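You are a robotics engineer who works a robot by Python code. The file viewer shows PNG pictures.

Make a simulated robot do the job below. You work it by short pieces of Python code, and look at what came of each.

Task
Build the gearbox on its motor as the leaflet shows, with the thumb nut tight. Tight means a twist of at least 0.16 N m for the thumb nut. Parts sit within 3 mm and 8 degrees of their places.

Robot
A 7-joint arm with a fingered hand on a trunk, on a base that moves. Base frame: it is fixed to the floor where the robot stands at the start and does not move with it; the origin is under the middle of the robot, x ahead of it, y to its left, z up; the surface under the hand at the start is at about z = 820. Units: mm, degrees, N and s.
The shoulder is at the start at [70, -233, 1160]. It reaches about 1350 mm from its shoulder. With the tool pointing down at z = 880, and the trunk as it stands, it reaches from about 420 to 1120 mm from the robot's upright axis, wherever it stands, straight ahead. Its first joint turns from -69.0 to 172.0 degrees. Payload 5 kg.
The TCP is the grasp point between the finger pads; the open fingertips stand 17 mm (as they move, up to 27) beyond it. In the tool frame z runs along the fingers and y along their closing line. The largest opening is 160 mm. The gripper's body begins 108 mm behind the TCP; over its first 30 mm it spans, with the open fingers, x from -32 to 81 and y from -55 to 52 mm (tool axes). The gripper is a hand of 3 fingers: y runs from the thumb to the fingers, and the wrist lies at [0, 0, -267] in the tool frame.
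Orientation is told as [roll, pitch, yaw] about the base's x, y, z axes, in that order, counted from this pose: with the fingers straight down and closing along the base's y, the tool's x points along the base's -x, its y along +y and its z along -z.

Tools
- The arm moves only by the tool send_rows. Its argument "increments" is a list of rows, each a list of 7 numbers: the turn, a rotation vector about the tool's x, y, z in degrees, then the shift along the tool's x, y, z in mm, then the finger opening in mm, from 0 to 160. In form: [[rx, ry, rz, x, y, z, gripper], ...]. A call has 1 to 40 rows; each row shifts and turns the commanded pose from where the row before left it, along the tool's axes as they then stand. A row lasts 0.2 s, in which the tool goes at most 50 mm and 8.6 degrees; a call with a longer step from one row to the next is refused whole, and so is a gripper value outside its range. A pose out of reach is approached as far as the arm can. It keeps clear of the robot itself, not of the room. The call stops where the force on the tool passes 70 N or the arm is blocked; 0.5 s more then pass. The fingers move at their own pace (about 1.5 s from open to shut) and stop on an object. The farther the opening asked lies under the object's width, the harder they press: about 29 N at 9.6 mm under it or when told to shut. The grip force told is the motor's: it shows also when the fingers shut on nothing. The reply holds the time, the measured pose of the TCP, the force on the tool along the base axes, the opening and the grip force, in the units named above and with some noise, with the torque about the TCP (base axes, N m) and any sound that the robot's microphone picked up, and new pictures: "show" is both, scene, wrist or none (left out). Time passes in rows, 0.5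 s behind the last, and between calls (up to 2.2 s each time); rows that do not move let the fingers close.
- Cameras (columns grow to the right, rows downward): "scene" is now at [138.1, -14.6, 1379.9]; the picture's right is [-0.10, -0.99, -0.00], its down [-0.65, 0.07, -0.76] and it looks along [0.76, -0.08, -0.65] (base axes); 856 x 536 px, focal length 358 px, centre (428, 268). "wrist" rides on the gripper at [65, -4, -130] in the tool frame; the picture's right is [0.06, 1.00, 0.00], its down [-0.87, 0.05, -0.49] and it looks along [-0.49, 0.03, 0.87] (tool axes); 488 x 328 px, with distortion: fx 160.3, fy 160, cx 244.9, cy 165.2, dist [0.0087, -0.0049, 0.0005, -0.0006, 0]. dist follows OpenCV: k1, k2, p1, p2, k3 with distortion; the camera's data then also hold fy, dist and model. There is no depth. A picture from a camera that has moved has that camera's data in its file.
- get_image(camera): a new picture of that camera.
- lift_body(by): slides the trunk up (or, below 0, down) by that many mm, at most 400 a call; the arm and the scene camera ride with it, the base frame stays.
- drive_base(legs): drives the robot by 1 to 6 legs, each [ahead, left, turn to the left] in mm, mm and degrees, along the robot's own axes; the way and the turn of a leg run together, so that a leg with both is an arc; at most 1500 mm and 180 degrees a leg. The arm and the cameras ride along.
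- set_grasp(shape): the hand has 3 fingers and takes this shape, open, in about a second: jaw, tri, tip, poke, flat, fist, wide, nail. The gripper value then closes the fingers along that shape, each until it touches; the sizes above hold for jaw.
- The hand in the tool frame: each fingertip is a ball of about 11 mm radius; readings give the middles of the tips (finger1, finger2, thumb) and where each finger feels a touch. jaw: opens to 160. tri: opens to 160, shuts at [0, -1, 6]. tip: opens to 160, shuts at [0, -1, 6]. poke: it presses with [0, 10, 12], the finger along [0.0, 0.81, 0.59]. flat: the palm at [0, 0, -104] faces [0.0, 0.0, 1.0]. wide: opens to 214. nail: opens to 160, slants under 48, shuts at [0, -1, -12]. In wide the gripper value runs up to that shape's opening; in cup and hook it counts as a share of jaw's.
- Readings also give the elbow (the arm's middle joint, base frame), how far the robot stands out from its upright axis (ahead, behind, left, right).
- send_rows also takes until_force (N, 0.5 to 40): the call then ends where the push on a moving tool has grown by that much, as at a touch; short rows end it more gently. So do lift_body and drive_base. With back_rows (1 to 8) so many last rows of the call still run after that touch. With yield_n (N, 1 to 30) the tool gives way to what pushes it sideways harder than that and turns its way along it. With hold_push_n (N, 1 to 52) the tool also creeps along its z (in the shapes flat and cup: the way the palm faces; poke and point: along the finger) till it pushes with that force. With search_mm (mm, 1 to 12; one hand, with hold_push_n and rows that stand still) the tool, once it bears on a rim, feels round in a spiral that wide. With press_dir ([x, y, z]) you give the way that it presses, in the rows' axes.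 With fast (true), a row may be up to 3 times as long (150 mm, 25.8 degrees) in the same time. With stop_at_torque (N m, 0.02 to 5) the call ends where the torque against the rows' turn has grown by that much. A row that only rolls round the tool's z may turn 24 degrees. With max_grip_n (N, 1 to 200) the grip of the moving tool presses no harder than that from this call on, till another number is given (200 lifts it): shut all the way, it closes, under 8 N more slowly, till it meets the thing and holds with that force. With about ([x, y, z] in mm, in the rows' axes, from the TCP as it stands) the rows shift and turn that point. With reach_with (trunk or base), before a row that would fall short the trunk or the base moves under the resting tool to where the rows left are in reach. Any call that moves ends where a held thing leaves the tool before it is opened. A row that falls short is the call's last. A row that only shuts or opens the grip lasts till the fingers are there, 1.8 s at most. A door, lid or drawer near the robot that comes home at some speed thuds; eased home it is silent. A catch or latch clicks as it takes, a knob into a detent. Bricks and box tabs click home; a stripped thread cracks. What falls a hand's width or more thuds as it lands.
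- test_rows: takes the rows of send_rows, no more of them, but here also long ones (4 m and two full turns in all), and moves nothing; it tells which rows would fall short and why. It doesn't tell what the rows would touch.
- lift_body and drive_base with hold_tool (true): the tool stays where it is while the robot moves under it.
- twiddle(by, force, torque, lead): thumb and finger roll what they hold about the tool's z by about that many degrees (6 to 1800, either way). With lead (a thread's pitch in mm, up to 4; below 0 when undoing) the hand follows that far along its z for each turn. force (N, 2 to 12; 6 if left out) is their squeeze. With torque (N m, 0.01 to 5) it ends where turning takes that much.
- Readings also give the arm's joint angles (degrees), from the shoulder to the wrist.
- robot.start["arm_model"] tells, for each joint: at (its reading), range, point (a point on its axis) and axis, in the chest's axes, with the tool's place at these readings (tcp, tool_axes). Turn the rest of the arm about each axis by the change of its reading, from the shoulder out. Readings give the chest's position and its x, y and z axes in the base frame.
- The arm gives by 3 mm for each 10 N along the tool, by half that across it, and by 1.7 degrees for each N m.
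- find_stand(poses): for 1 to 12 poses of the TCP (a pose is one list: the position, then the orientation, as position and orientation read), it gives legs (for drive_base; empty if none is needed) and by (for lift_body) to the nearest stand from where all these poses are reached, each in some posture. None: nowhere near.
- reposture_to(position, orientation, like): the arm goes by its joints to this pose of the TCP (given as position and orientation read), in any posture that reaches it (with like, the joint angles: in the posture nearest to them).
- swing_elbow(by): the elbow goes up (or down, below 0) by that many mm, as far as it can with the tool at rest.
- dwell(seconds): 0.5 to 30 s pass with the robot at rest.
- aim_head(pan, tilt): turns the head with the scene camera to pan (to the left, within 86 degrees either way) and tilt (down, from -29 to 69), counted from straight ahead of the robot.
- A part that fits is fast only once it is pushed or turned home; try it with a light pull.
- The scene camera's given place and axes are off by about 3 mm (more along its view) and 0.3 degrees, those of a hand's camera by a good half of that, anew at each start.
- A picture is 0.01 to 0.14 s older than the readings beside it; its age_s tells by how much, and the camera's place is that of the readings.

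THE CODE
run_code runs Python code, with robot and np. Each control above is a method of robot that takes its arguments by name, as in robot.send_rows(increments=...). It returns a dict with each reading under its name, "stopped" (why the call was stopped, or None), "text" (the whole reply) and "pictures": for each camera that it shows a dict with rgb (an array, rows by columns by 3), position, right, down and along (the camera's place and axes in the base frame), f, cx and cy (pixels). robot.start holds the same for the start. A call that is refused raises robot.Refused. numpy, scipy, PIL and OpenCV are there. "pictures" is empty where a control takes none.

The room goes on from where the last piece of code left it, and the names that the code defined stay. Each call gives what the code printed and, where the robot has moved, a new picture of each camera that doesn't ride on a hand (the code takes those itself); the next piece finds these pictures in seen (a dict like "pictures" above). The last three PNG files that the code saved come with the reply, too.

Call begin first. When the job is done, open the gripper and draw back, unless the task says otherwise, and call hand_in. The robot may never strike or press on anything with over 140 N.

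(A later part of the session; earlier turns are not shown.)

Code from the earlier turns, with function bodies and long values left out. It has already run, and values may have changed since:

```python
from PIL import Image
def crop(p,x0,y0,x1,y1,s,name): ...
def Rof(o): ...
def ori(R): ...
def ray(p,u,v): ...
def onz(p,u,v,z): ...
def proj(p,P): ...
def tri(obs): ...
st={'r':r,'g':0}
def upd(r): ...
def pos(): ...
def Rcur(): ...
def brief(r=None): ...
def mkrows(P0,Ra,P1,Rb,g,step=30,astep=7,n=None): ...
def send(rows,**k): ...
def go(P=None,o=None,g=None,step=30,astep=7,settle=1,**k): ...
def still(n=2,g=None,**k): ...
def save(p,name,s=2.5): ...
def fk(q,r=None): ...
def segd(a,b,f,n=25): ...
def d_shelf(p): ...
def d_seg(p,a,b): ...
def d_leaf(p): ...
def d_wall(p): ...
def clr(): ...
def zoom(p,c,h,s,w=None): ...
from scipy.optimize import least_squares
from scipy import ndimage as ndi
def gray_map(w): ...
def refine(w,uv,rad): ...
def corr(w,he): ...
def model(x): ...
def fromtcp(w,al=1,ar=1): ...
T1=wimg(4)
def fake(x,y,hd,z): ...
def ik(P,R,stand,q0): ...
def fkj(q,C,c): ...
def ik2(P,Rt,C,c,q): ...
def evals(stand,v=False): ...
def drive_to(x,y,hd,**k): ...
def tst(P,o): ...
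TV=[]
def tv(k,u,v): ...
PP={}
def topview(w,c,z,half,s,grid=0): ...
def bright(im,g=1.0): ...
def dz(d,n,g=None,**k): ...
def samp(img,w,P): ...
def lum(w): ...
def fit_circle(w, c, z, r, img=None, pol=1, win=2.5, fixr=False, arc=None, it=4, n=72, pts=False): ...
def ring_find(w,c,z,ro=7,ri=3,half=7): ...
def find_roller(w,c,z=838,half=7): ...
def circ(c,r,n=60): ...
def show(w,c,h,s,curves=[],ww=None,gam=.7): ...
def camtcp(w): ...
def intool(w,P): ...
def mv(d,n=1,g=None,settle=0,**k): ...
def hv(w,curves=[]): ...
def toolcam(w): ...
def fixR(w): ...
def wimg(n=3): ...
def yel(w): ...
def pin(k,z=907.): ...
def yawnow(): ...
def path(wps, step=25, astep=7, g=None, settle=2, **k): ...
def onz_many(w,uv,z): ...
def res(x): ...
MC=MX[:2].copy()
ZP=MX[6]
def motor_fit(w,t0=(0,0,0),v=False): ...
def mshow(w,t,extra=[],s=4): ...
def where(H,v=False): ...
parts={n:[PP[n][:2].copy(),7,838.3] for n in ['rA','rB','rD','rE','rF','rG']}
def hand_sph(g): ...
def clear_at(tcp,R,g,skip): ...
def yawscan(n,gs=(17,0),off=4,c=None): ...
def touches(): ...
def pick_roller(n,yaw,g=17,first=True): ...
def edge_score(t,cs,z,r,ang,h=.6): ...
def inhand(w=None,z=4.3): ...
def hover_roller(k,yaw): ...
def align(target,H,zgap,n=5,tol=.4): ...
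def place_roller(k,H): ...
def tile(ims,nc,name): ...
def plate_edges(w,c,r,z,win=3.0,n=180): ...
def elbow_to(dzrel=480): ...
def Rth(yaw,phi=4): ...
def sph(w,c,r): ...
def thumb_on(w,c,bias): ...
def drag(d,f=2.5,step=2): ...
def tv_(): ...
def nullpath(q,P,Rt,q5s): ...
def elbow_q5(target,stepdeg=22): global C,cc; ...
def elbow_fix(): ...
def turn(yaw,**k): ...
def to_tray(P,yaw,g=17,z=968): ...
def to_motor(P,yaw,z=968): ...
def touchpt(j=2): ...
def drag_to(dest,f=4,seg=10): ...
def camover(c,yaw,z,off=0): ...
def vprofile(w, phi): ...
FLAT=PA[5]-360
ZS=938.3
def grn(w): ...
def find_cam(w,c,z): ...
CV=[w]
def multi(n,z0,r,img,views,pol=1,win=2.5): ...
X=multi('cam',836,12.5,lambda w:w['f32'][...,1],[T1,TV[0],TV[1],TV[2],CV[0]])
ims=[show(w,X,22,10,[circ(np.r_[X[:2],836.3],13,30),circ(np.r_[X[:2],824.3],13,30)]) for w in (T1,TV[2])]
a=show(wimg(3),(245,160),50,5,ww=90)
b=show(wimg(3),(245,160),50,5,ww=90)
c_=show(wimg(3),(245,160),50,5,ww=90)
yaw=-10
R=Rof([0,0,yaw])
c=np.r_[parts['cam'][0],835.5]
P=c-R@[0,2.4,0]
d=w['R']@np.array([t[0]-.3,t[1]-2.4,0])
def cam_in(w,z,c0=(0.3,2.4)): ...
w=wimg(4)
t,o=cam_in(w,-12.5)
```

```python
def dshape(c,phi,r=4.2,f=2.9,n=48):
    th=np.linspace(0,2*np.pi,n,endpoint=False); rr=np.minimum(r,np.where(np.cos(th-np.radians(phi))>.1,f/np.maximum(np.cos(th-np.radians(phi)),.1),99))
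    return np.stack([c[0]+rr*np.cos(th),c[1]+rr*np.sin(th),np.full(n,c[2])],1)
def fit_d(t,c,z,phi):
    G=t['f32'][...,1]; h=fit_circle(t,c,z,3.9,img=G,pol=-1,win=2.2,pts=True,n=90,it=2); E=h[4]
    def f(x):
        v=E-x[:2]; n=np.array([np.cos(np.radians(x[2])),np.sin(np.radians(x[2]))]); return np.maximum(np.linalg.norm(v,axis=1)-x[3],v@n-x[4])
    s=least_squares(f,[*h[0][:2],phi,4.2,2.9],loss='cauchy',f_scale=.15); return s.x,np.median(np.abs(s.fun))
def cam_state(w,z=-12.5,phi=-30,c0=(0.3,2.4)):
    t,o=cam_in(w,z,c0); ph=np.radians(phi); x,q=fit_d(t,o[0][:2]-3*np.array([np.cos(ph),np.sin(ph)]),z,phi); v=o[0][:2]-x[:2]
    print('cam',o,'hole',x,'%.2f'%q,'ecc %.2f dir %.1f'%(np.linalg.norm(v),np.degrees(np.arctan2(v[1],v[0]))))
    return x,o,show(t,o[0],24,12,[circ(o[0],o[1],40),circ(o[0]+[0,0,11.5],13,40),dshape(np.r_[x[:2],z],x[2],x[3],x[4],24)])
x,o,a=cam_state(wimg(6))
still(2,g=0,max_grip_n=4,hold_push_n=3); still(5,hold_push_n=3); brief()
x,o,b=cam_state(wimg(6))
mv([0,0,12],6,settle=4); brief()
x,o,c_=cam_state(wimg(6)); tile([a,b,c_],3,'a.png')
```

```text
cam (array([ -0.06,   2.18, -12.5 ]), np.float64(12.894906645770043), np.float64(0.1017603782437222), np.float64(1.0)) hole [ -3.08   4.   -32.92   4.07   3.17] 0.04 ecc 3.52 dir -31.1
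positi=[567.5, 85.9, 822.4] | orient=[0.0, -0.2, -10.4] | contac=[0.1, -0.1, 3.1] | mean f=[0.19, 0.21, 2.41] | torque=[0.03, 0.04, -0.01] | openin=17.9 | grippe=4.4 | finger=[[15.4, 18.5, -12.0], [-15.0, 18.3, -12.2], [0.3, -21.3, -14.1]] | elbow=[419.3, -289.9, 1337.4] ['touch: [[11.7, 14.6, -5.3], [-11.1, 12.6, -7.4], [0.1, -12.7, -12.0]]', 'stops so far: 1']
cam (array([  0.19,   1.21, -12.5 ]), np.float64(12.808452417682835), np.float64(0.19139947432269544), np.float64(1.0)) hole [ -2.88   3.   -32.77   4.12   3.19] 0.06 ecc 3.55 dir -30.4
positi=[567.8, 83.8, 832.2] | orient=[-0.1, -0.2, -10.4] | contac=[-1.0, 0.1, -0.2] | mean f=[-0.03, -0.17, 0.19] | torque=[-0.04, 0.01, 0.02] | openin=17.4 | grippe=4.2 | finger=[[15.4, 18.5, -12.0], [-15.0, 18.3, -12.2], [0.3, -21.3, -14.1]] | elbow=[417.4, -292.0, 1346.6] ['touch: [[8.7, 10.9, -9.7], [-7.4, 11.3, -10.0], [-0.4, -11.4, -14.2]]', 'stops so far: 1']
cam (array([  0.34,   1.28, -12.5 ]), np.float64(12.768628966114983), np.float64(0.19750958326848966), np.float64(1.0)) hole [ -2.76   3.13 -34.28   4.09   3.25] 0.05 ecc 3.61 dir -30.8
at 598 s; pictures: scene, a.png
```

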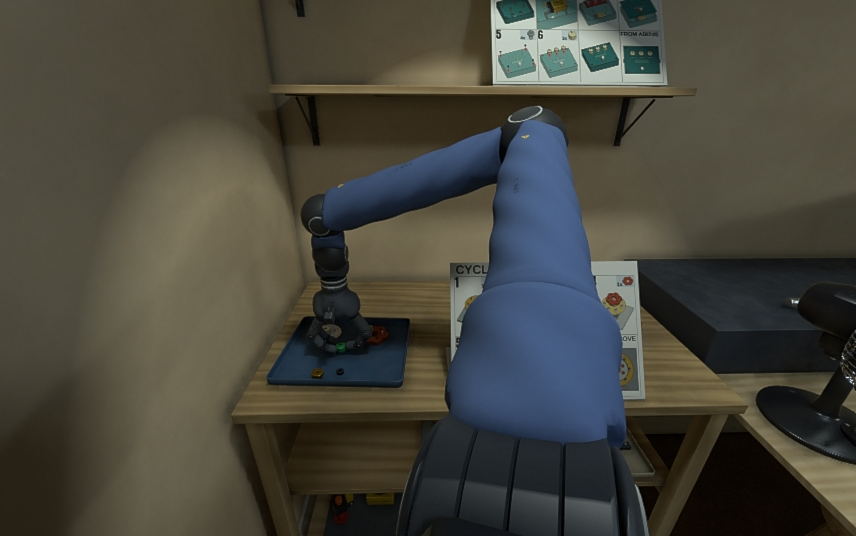

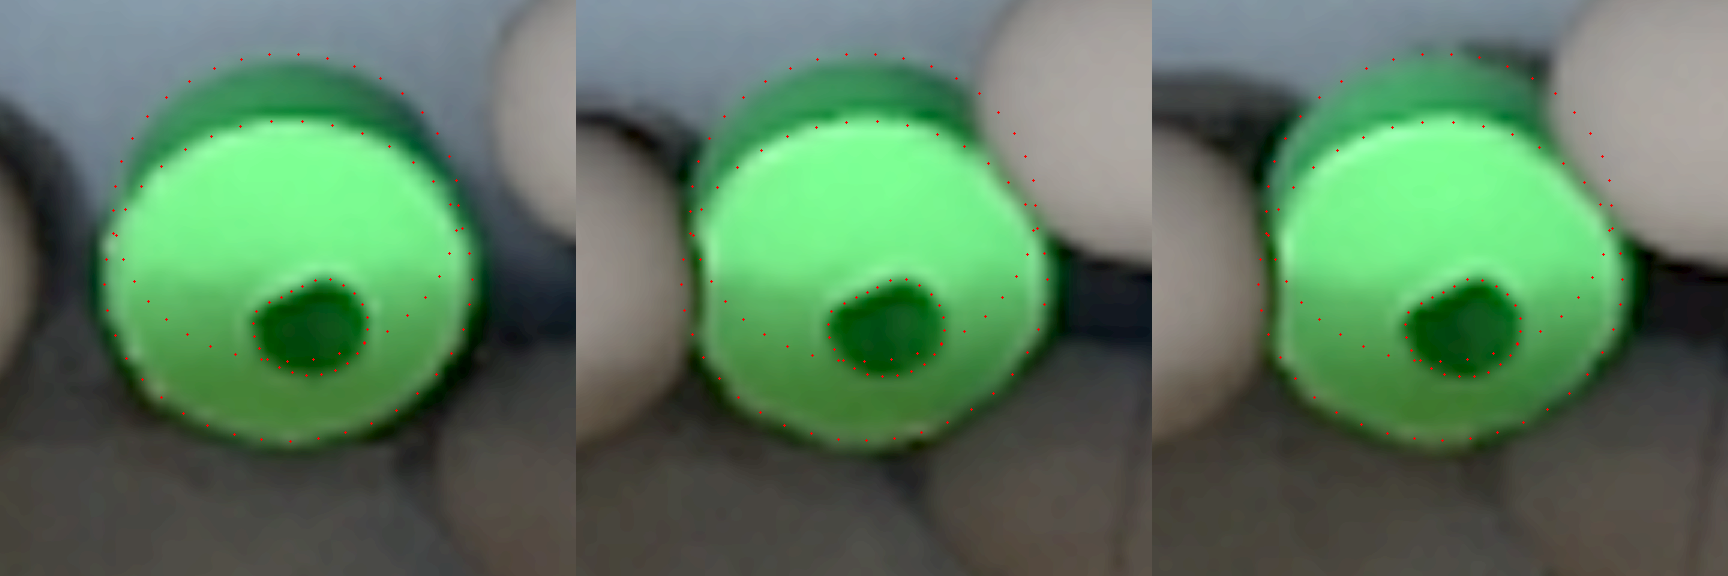

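```python
HC=np.array([-2.8,3.1,-1.2]); yaw=50.7; R=Rof([0,0,yaw]); T=np.r_[MC,956]-R@HC
to_motor(T,yaw,z=962); path([(T,yaw)]); brief(); clr()
w=wimg(6); x,o,a=cam_state(w); t=motor_fit(w,v=True)
print('yaw by camera',ori(w['R']))
tile([a,mshow(w,t,s=3)],2,'a.png')
```

```text
clear(axis) shelf 125/125 leaf 262/188 wall 531/531 q [27.3, 126.1, -58.1, 89.5, -64.2, 31.4, -8.2]
positi=[710.7, -464.5, 955.4] | orient=[0.2, 0.0, 50.8] | contac=[0.7, 0.3, 0.9] | mean f=[0.19, -0.1, -0.3] | torque=[0.0, -0.01, -0.02] | openin=17.3 | grippe=4.0 | finger=[[15.4, 18.5, -12.0], [-15.0, 18.3, -12.2], [0.3, -21.3, -14.1]] | elbow=[271.5, -439.0, 1442.5] ['touch: [[8.6, 11.4, -9.8], [-9.0, 11.0, -10.5], [-0.3, -10.7, -13.8]]', 'stops so far: 1']
clear(axis) shelf 117/121 leaf 268/226 wall 674/674 q [28.1, 126.9, -71.6, 76.3, -60.2, 39.5, -22.4]
cam (array([  1.21,   1.34, -12.5 ]), np.float64(12.0606464791441), np.float64(0.20747221288141038), np.float64(0.9722222222222222)) hole [-2.92  3.25 -9.94  3.97  2.84] 0.06 ecc 4.55 dir -24.9
motor_fit [-0.62  0.16  0.55] 98 res 0.17
yaw by camera [ 0.29 -0.12 50.75]
at 612 s; pictures: scene, a.png
```

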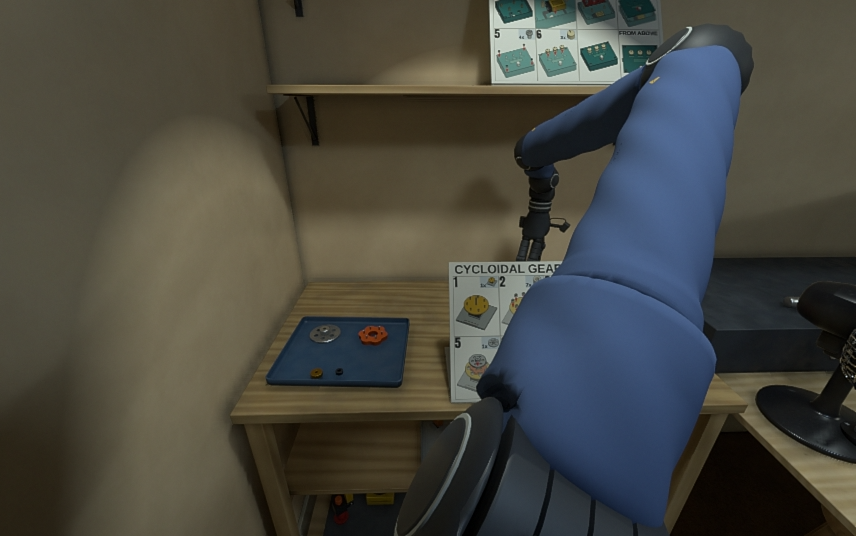

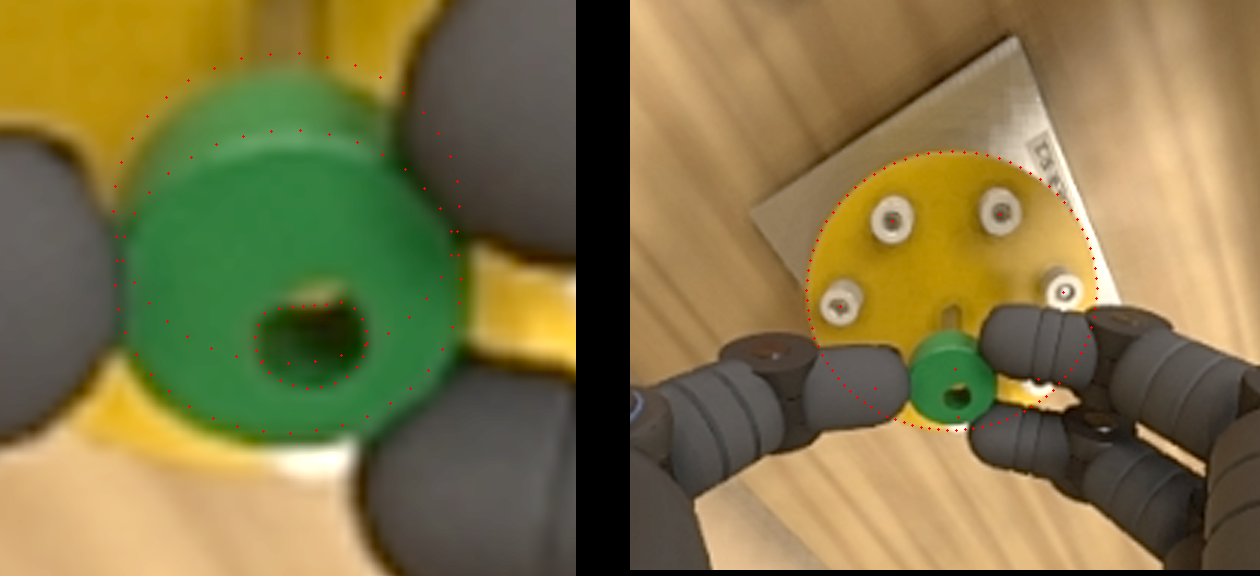

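```python
def camview(w): 
    t=toolcam(w); return show(t,[0.3,1.3,-12.5],26,11,[circ([.3,1.3,-12.5],12.8,40),dshape([-2.8,3.1,-12.5],-33,4.1,3.2,24)])
a=camview(w)
w,t,d=align(np.r_[MC,ZP+53.3],HC,2.5)
r=mv([d[0]*.3,d[1]*.3,-8+d[2]],10,until_force=2); still(2); brief()
w,t,cur=where(HC); print(cur-np.r_[MC,ZS]); b=camview(w); ims=[a,b]
if not r['stopped']:
    r=mv([0,0,-9],12,until_force=2); still(2); brief()
    w,t,cur=where(HC); print(cur-np.r_[MC,ZS]); ims.append(camview(w))
tile(ims,3,'a.png')
```

```text
err [ 0.77  0.86 -6.01]
  err [ 0.23 -0.73 -0.18]
  err [ 0.06 -0.5   0.32]
  err [-0.11  0.83 -0.01]
  err [-0.37  0.11  0.57]
positi=[711.3, -463.1, 942.9] | orient=[0.2, 0.0, 50.8] | contac=[0.1, -1.0, -0.7] | mean f=[0.35, -0.25, -0.48] | torque=[0.01, -0.04, -0.01] | openin=17.3 | grippe=3.9 | finger=[[15.4, 18.5, -12.0], [-15.0, 18.3, -12.2], [0.3, -21.3, -14.1]] | elbow=[276.1, -439.4, 1434.2] ['touch: [[8.7, 10.7, -9.6], [-9.3, 10.9, -11.6], [0.1, -10.7, -13.5]]', 'stops so far: 1']
[-0.17  0.33  5.26]
positi=[711.6, -462.1, 934.8] | orient=[0.2, 0.0, 50.8] | contac=[0.6, 1.4, -0.1] | mean f=[0.63, 0.88, -0.19] | torque=[-0.02, 0.01, 0.0] | openin=17.3 | grippe=4.0 | finger=[[15.4, 18.5, -12.0], [-15.0, 18.3, -12.2], [0.3, -21.3, -14.1]] | elbow=[277.5, -445.4, 1428.9] ['touch: [[8.6, 11.3, -12.3], [-9.3, 10.8, -7.6], [-0.4, -10.8, -14.1]]', 'stops so far: 1']
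[ 0.05  0.5  -2.43]
at 621 s; pictures: scene, a.png
```

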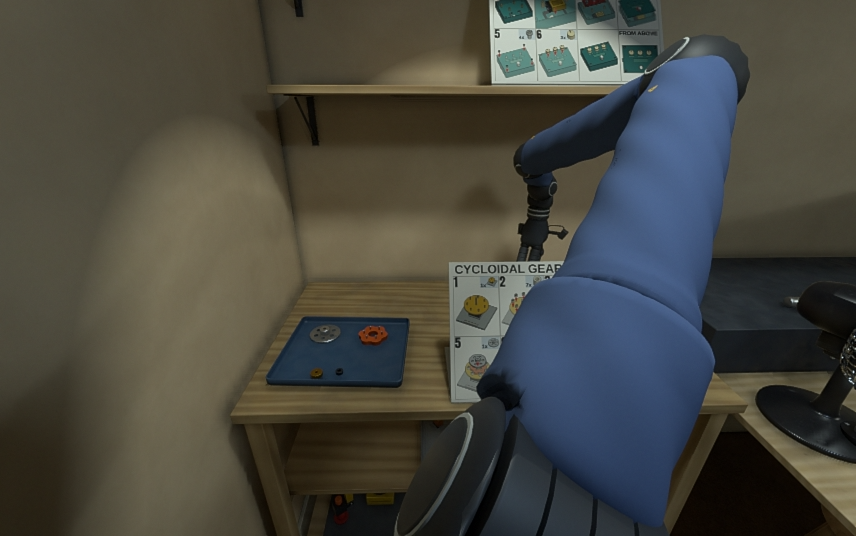

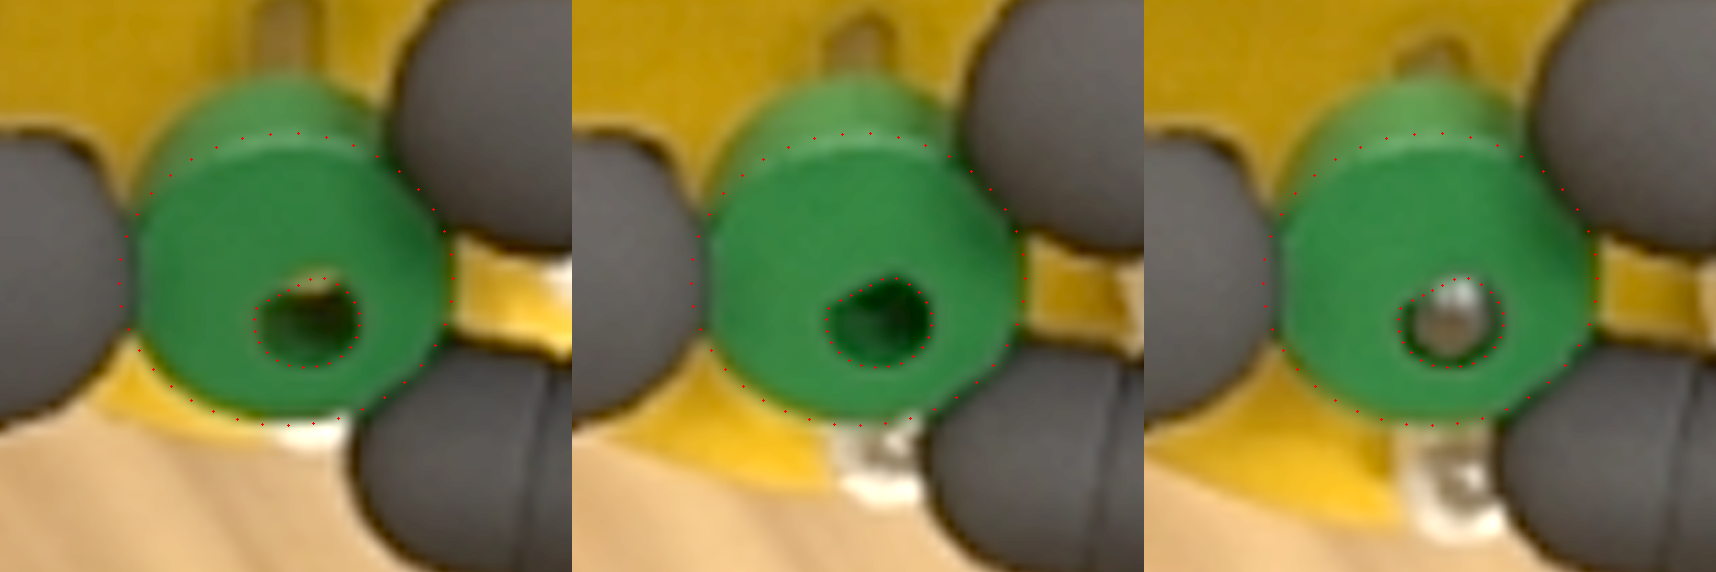

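```python
r=mv([0,0,-22.5],18,until_force=3); still(2); brief()
w,t,cur=where(HC); print(cur-np.r_[MC,ZP]); a=camview(w)
if not r['stopped']:
    still(4,g=32); brief(); b=camview(wimg(3))
    mv([0,0,25],5,settle=1); still(5,g=70)
    w=wimg(4); t=motor_fit(w,v=True); del parts['cam']
    o=fit_circle(w,MC+t[:2]+3.5*np.array([np.cos(np.radians(FLAT)),np.sin(np.radians(FLAT))]),ZP+11.5+t[2],12.8,img=-w['f32'][...,0],win=3); print(o,o[0]-t-np.r_[MC,ZP])
    tile([a,b,mshow(w,t,[circ(o[0],o[1],30)],s=3)],3,'a.png')
```

```text
positi=[711.9, -462.0, 913.5] | orient=[0.2, 0.0, 50.8] | contac=[0.8, 0.6, 0.0] | mean f=[-0.11, 0.79, 0.18] | torque=[0.04, -0.01, 0.0] | openin=17.0 | grippe=4.5 | finger=[[15.1, 18.0, -13.8], [-15.0, 18.3, -12.2], [0.3, -21.2, -13.0]] | elbow=[281.4, -447.4, 1419.1] ['touch: [[9.1, 10.4, -8.1], [-9.1, 10.9, -7.0], [-0.6, -10.0, -12.8]]', 'stops so far: 1']
[-0.08  0.66 19.9 ]
positi=[711.9, -462.2, 913.5] | orient=[0.2, 0.0, 50.8] | contac=[-0.3, 0.1, -0.8] | mean f=[0.05, 0.36, -0.22] | torque=[0.0, 0.01, -0.02] | openin=31.6 | grippe=0.1 | finger=[[15.6, 26.8, -10.8], [-15.4, 26.2, -11.4], [0.5, -28.0, -12.6]] | elbow=[281.4, -447.4, 1419.1] ['stops so far: 1']
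motor_fit [-0.18 -0.63  0.01] 118 res 0.19
(array([ 710.  , -461.47,  906.15]), np.float64(12.41886465624714), np.float64(0.1962171865486484), np.float64(0.8888888888888888)) [ 0.06 -1.98 11.5 ]
at 631 s; pictures: scene, a.png
```

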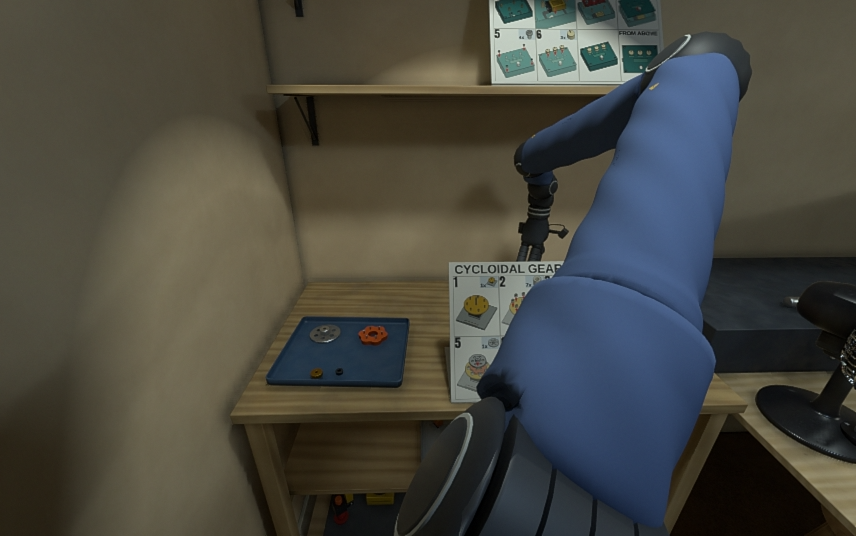

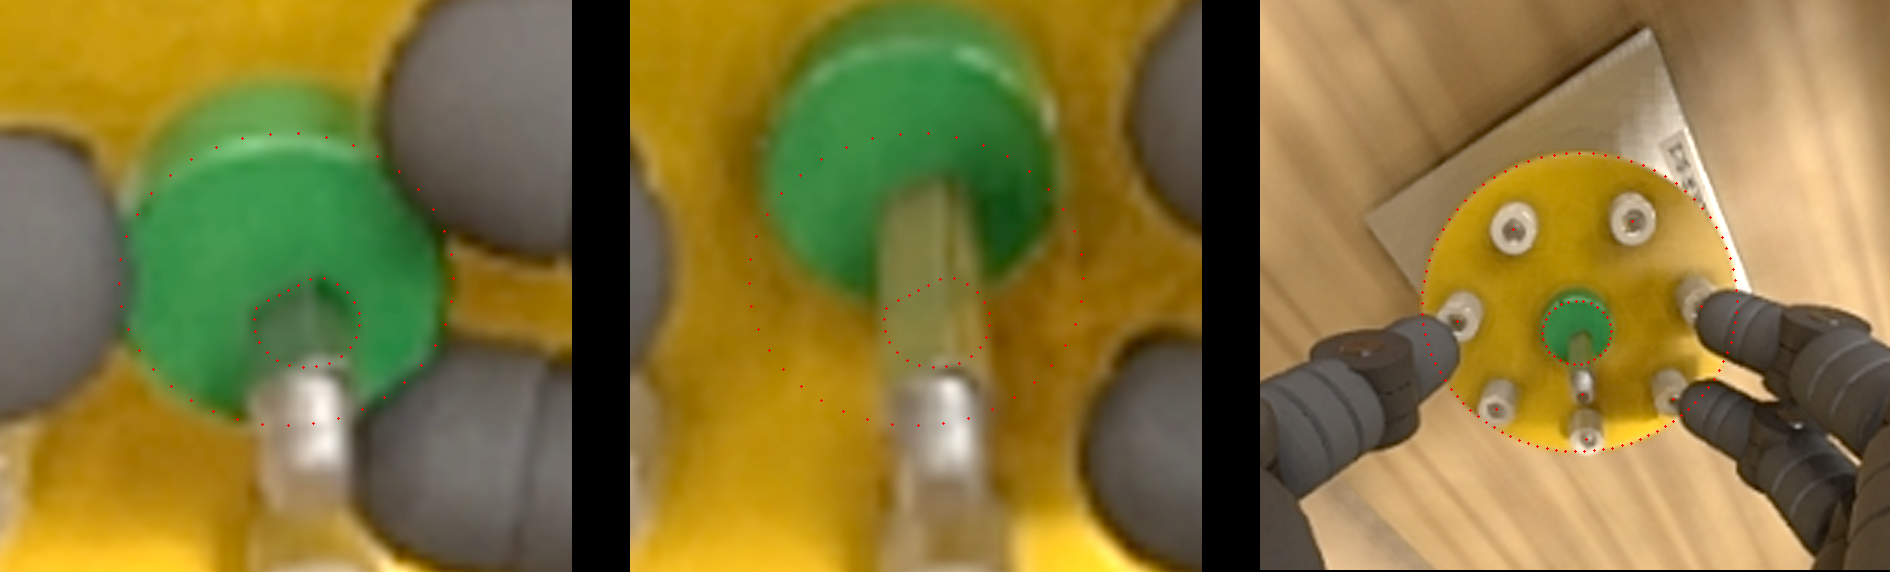

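```python
upd(robot.set_grasp(shape='jaw')); st['g']=160
def rg(w): return w['f32'][...,1]-w['f32'][...,0]
KV=[];ob=[];ims=[]
for yaw,off,z in [(50,0,895),(50,70,895),(-40,70,895),(-100,70,895)]:
    path([(camover(MC,yaw,z,off),yaw)],step=10,settle=3); w=wimg(6); t=w['t']=motor_fit(w,v=True); KV.append(w)
    o=fit_circle(w,MC+t[:2]+[-.4,-3.4],ZP+11.5+t[2],12.8,img=rg(w),win=3); print(o,o[0]-t-np.r_[MC,ZP])
    c=np.r_[MC+[-.38,-3.48],ZP]+t
    ims.append(show(w,c+[0,0,8],28,8,[circ(c,13,36),circ(c+[0,0,11.5],12.6,36)]))
clr(); tile(ims,4,'a.png'); Image.fromarray(bright(topview(KV[0],MC+KV[0]['t'][:2],ZP+11.5+KV[0]['t'][2],20,20,4))).save('b.png')
```

```text
motor_fit [1.39 0.91 0.05] 114 res 0.12
(array([ 710.75, -460.94,  906.19]), np.float64(12.975156574740392), np.float64(0.005954185166404002), np.float64(1.0)) [-0.76 -2.98 11.5 ]
motor_fit [ 0.23  0.6  -0.37] 151 res 0.19
(array([ 709.97, -460.95,  905.77]), np.float64(12.949115806164308), np.float64(0.10370172289030144), np.float64(0.875)) [-0.39 -2.7  11.5 ]
motor_fit [ 0.51 -0.8  -0.54] 142 res 0.22
(array([ 710.46, -462.9 ,  905.6 ]), np.float64(13.035006992085071), np.float64(0.10613826071793753), np.float64(0.875)) [-0.17 -3.24 11.5 ]
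motor_fit [-0.47  0.98 -0.14] 128 res 0.17
(array([ 708.89, -461.32,  906.  ]), np.float64(12.90773085081265), np.float64(0.10649414553590297), np.float64(0.8194444444444444)) [-0.77 -3.44 11.5 ]
clear(axis) shelf 163/171 leaf 215/226 wall 676/676 q [43.4, 120.6, -73.2, 74.2, -71.2, 27.4, 123.6]
at 642 s; pictures: scene, a.png, b.png
```

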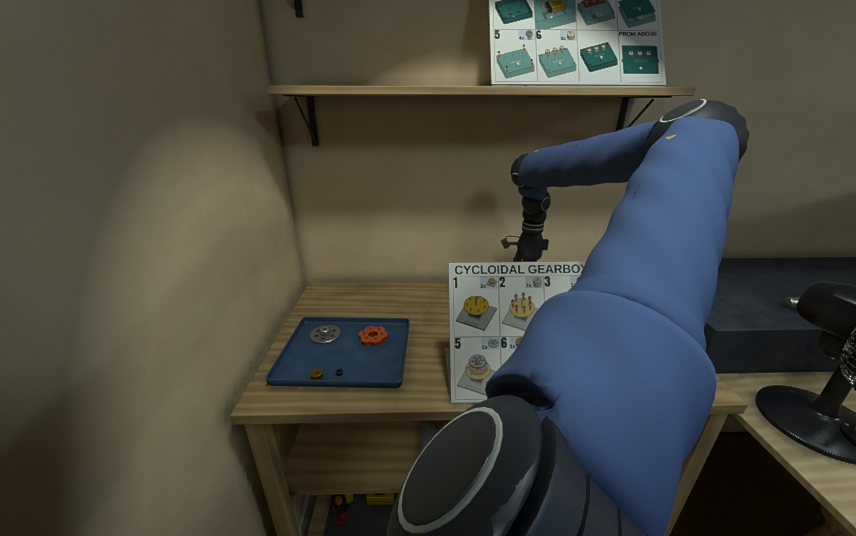

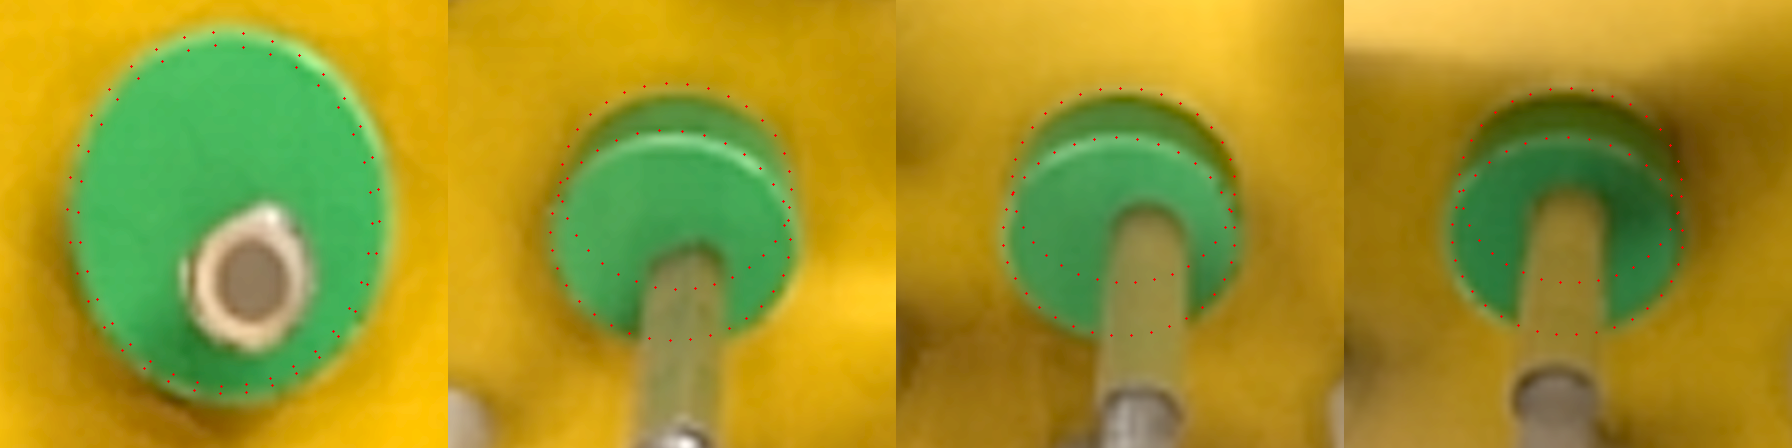

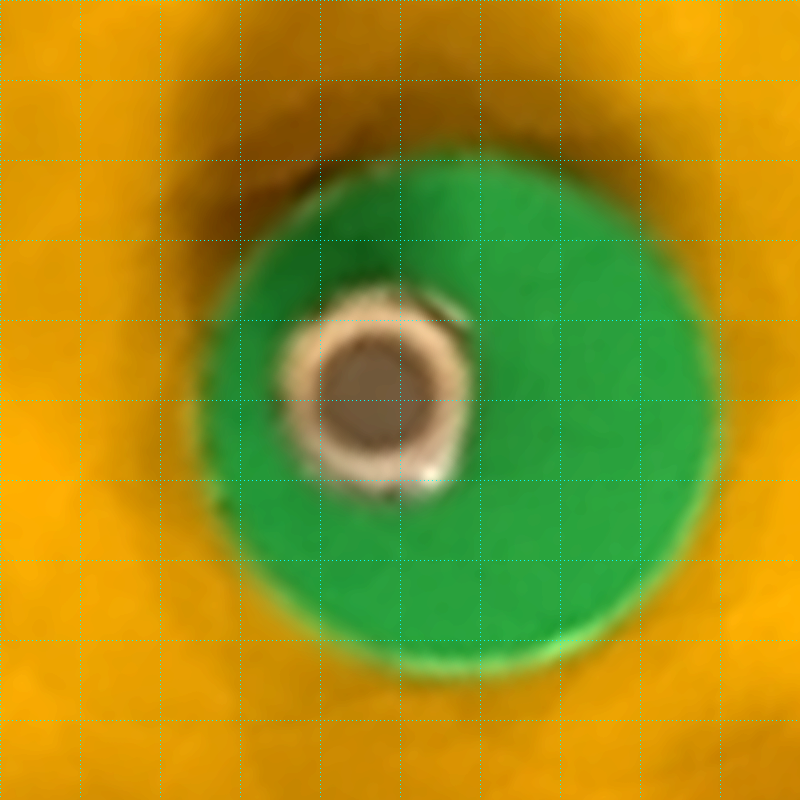

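```python
CC=MC+np.array([-.5,-3.1])
def cyc(c,a0,off=7.3,n=180,R_=44.1,e=3.1):
    t=np.linspace(0,2*np.pi,n,endpoint=False); N=7
    p=R_*np.exp(1j*t)-e*np.exp(1j*N*t); dp=1j*R_*np.exp(1j*t)-1j*e*N*np.exp(1j*N*t); nn=-1j*dp/np.abs(dp)
    q=(p-off*nn)*np.exp(1j*np.radians(a0)); nn=nn*np.exp(1j*np.radians(a0))   # valley at a0
    return np.stack([c[0]+q.real,c[1]+q.imag,np.full(n,c[2])],1),np.stack([nn.real,nn.imag,0*t],1)
def red(w): return w['f32'][...,0]-w['f32'][...,2]*1.0
def fit_disc(w,c,a0,z,img=None,off=7.3,fixoff=False):
    img=red(w) if img is None else img; x=np.array([c[0],c[1],a0,off])
    for win in (5,3,2,1.5):
        P,Nn=cyc([x[0],x[1],z],x[2],x[3]); s=np.arange(-win,win+.01,.1); v=samp(img,w,P[:,None]+Nn[:,None]*s[None,:,None])
        g=-ndi.gaussian_filter1d(v,3,axis=1,order=1,mode='nearest'); j=g.argmax(1); gm=g.max(1); ok=(j>0)&(j<len(s)-1)&(gm>.3*np.percentile(gm,75)); E=(P+Nn*s[j][:,None])
        def f(y):
            Q,M=cyc([y[0],y[1],z],y[2],y[3]); return np.r_[((E-Q)*M).sum(1)[ok],(y[3]-off)*(30 if fixoff else 0)]
        r=least_squares(f,x,loss='cauchy',f_scale=.25); x=r.x
    return x,np.median(np.abs(r.fun)),ok.mean()
path([([*pos()[:2],968],None)],step=12,settle=0); path([([700,-330,965],-40)]); elbow_fix()
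c=PP['disc'].copy(); yaw=190; P=camover(c,yaw,872,5); print(P)
to_tray(P,yaw,g=110); clr(); brief()
w=wimg(6); DV=[w]
x,q,fr=fit_disc(w,c,40,835.5); print(x,q,fr)
b=fit_circle(w,x[:2],835.5,13.3,img=red(w),pol=-1); print(b)
Image.fromarray(show(w,b[0],62,7,[cyc([x[0],x[1],835.5],x[2],x[3])[0][::2],circ(b[0],b[1],40)])).save('a.png')
```

```text
[561.17  -9.66 872.  ]
clear(axis) shelf 217/217 leaf 277/213 wall 249/249 q [1.3, 124.3, -23.6, 106.0, -59.3, 26.5, 18.0]
clear(axis) shelf 215/215 leaf 276/214 wall 247/247 q [1.8, 123.0, -22.7, 105.6, -61.5, 26.0, -32.8]
clear(axis) shelf 217/217 leaf 276/214 wall 247/247 q [1.1, 123.9, -23.1, 105.5, -60.1, 27.0, -82.3]
clear(axis) shelf 214/214 leaf 271/213 wall 250/250 q [2.9, 122.2, -22.6, 105.7, -62.5, 25.5, -113.6]
clear(axis) shelf 275/278 leaf 213/170 wall 283/283 q [8.4, 119.8, -31.0, 113.4, -59.6, 18.7, -109.8]
positi=[561.6, -9.3, 872.1] | orient=[0.3, 0.0, -170.4] | contac=[-0.4, 0.4, -0.2] | mean f=[-0.01, 0.0, -0.21] | torque=[0.02, 0.03, 0.02] | openin=106.3 | grippe=0.0 | finger=[[14.7, 65.6, 6.3], [-14.6, 64.4, 6.3], [0.6, -67.0, 5.5]] | elbow=[356.0, -339.0, 1427.9] ['stops so far: 1']
[621.66   6.34  46.72   7.57] 0.10101477040370858 1.0
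(array([621.79,   6.5 , 835.5 ]), np.float64(12.782239171576085), np.float64(0.09951536465742628), np.float64(1.0))
at 666 s; pictures: scene, a.png
```

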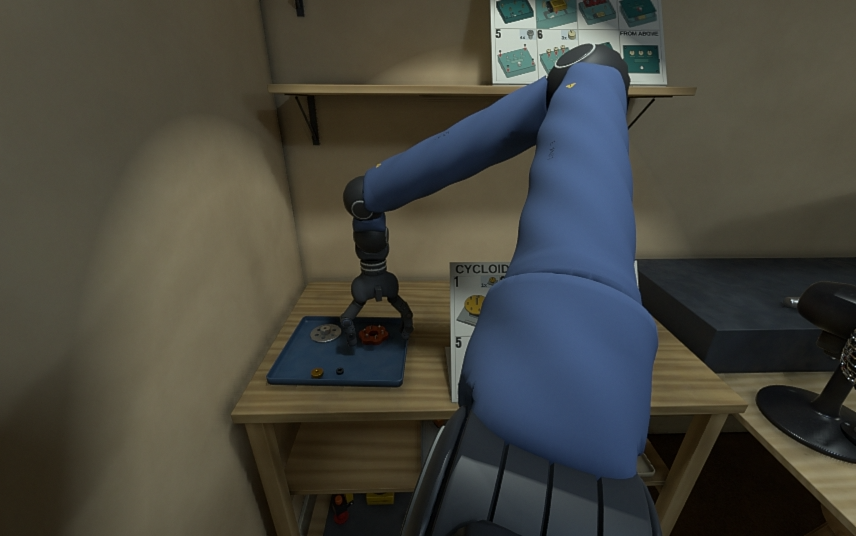

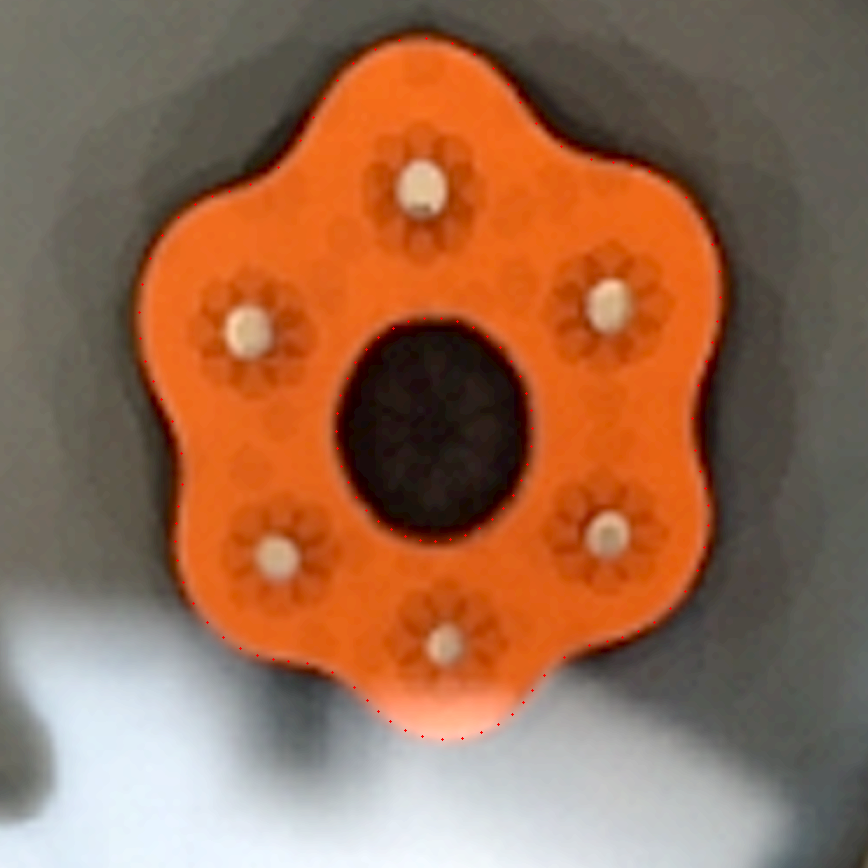

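```python
xd=x.copy(); yaw=xd[2]+150; R=Rof([0,0,yaw]); P=np.r_[xd[:2],0]-R@[0,-1,0]; P[2]=868
path([(P,yaw)],g=82,step=10,settle=4); w=wimg(6); DV.append(w)
for z in (833.3,834.3,835.3,836.3):
    print(z,[np.round(fit_disc(v,xd,xd[2],z)[0],2) for v in DV])
x,q,fr=fit_disc(w,xd,xd[2],834.8); t=intool(w,[x[0],x[1],834.8]); print(t,ori(w['R']))
Image.fromarray(show(w,np.r_[x[:2],834.8],60,6,[cyc([x[0],x[1],834.8],x[2],x[3])[0][::2],cyc([x[0],x[1],824.3],x[2],x[3])[0][::3]],ww=100)).save('a.png')
```

```text
833.3 [array([621.6 ,   6.31,  46.74,   7.11]), array([619.14,   7.05,  46.8 ,   6.96])]
834.3 [array([621.63,   6.32,  46.75,   7.32]), array([619.52,   7.18,  46.83,   7.18])]
835.3 [array([621.65,   6.34,  46.72,   7.53]), array([619.9 ,   7.32,  46.8 ,   7.39])]
836.3 [array([621.67,   6.34,  46.72,   7.74]), array([620.28,   7.46,  46.8 ,   7.6 ])]
[-0.54 -1.3  33.05] [   0.19    0.   -163.21]
at 668 s; pictures: scene, a.png
```

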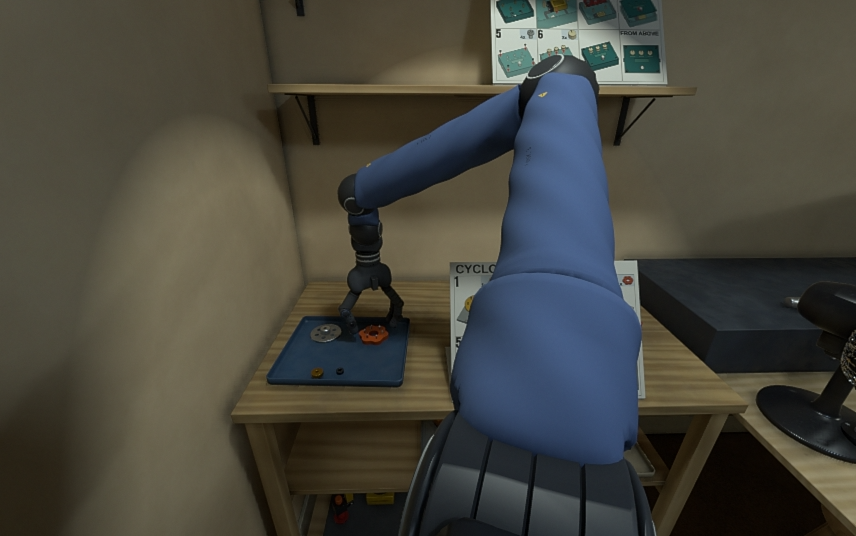

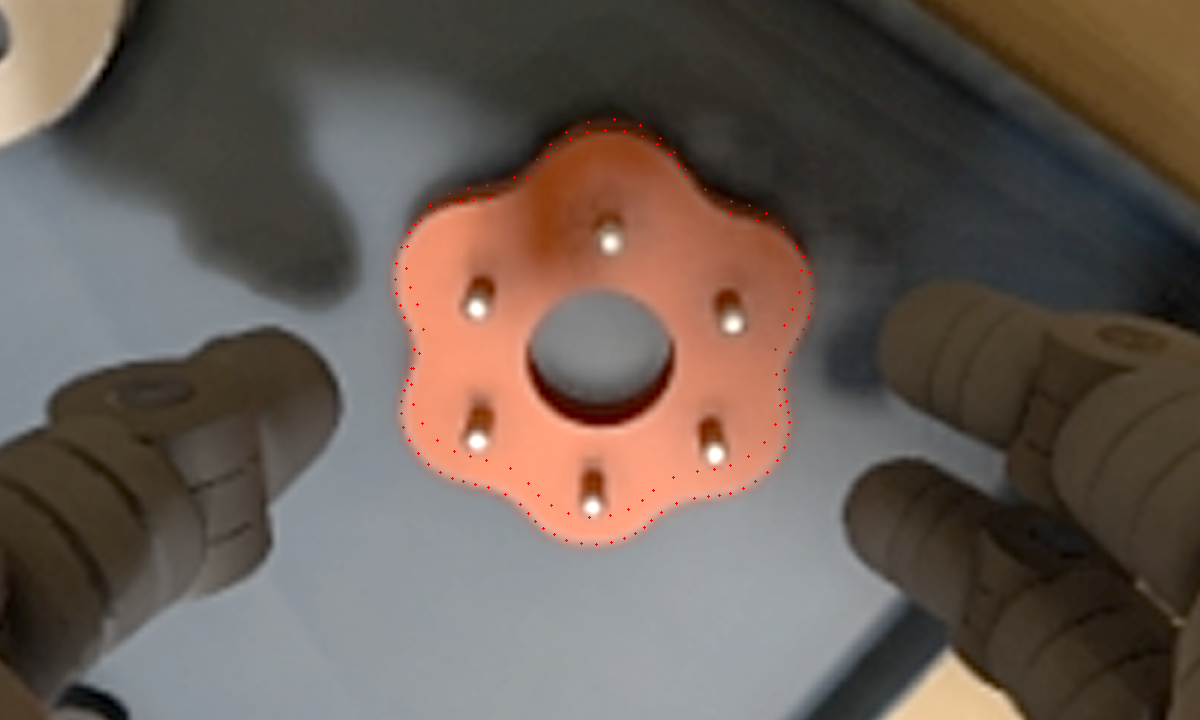

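```python
d=w['R']@np.array([t[0]-.2,t[1]+1.1,0]); mv([d[0],d[1],-20],4,g=78,settle=1)
r=mv([0,0,-10],12,until_force=2); brief(); still(4,hold_push_n=4); brief()
def disc_in(w,z,c0=(0,-1),a0=90):
    t=toolcam(w); x,q,fr=fit_disc(t,c0,a0,z); print('disc in hand',x,'%.2f %.2f'%(q,fr))
    return x,show(t,np.r_[0,-1,z],54,5,[cyc([x[0],x[1],z],x[2],x[3])[0][::3]],ww=75)
zt=pos()[2]-834.8; print(zt); x,a=disc_in(wimg(4),zt)
still(2,g=0,max_grip_n=5,hold_push_n=4); still(5,hold_push_n=4); brief(); x,b=disc_in(wimg(4),zt)
r=mv([0,0,6],4,settle=4); brief(); x,c_=disc_in(wimg(4),zt)
upd(robot.dwell(seconds=4)); brief(); x,d_=disc_in(wimg(4),zt)
tile([a,b,c_,d_],2,'a.png')
```

```text
positi=[622.3, 6.1, 841.5] | orient=[0.3, 0.0, -163.2] | contac=[-0.5, -0.3, 0.3] | torque=[-0.04, -0.01, 0.0] | openin=77.3 | grippe=0.0 | finger=[[15.0, 49.1, 6.1], [-15.1, 49.0, 6.7], [-0.7, -50.6, 5.4]] | elbow=[388.4, -307.3, 1400.1] | stoppe=stopped in row 10: the force on the tool changed by as much as was asked; the commanded pose now lies on the row's line, as far along as the tool got ['touch: [-, [-15.8, 50.1, 20.2], -]', 'stops so far: 1', "stopped in row 10: the force on the tool changed by as much as was asked; the commanded pose now lies on the row's line, as far along as the tool got"]
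positi=[622.1, 6.1, 842.8] | orient=[0.5, 0.0, -163.1] | contac=[0.1, 1.0, 3.9] | mean f=[0.88, 0.32, 3.16] | torque=[-0.08, 0.01, 0.01] | openin=77.4 | grippe=0.1 | finger=[[15.0, 49.1, 6.1], [-15.1, 49.0, 6.7], [-0.7, -50.6, 5.4]] | elbow=[388.4, -307.3, 1400.1] ['touch: [[13.4, 49.5, 17.5], [-15.8, 50.2, 17.8], [-0.6, -56.3, 17.9]]', 'stops so far: 1']
8.0
disc in hand [ 0.16 -0.35 90.02  7.22] 0.12 1.00
positi=[622.6, 6.0, 842.9] | orient=[0.5, 0.0, -163.3] | contac=[-0.3, 0.6, 5.0] | mean f=[-0.05, -0.18, 4.27] | torque=[-0.12, -0.01, 0.03] | openin=65.5 | grippe=4.6 | finger=[[15.6, 43.3, 6.7], [-15.1, 43.0, 6.0], [0.0, -44.7, 4.6]] | elbow=[386.8, -306.4, 1401.6] ['touch: [[14.0, 37.2, 12.0], [-14.8, 38.3, 11.2], [-0.6, -37.3, 7.1]]', 'stops so far: 1']
disc in hand [ 0.08 -2.1  89.26  7.22] 0.19 0.99
positi=[621.7, 5.1, 846.5] | orient=[0.4, 0.0, -163.2] | contac=[-0.8, -0.8, 0.2] | mean f=[0.01, -0.25, -0.4] | torque=[-0.02, 0.01, -0.02] | openin=65.5 | grippe=4.9 | finger=[[15.6, 43.3, 6.7], [-15.1, 43.0, 6.0], [0.0, -44.7, 4.6]] | elbow=[387.1, -306.4, 1404.5] ['touch: [[12.9, 34.7, 7.2], [-13.4, 34.3, 6.0], [0.7, -35.0, 6.2]]', 'stops so far: 1']
disc in hand [ 0.28 -2.   89.16  7.16] 0.29 1.00
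positi=[621.7, 5.1, 846.4] | orient=[0.4, 0.0, -163.2] | contac=[-0.9, 0.2, 0.2] | mean f=[-0.04, 0.03, -0.58] | torque=[0.0, 0.04, -0.02] | openin=65.5 | grippe=5.1 | finger=[[15.6, 43.3, 6.7], [-15.1, 43.0, 6.0], [0.0, -44.7, 4.6]] | elbow=[387.1, -306.4, 1404.5] ['touch: [[13.4, 34.5, 7.0], [-13.2, 35.6, 6.4], [0.9, -34.9, 6.4]]', 'stops so far: 1']
disc in hand [ 0.35 -2.   89.26  7.09] 0.27 1.00
at 681 s; pictures: scene, a.png
```

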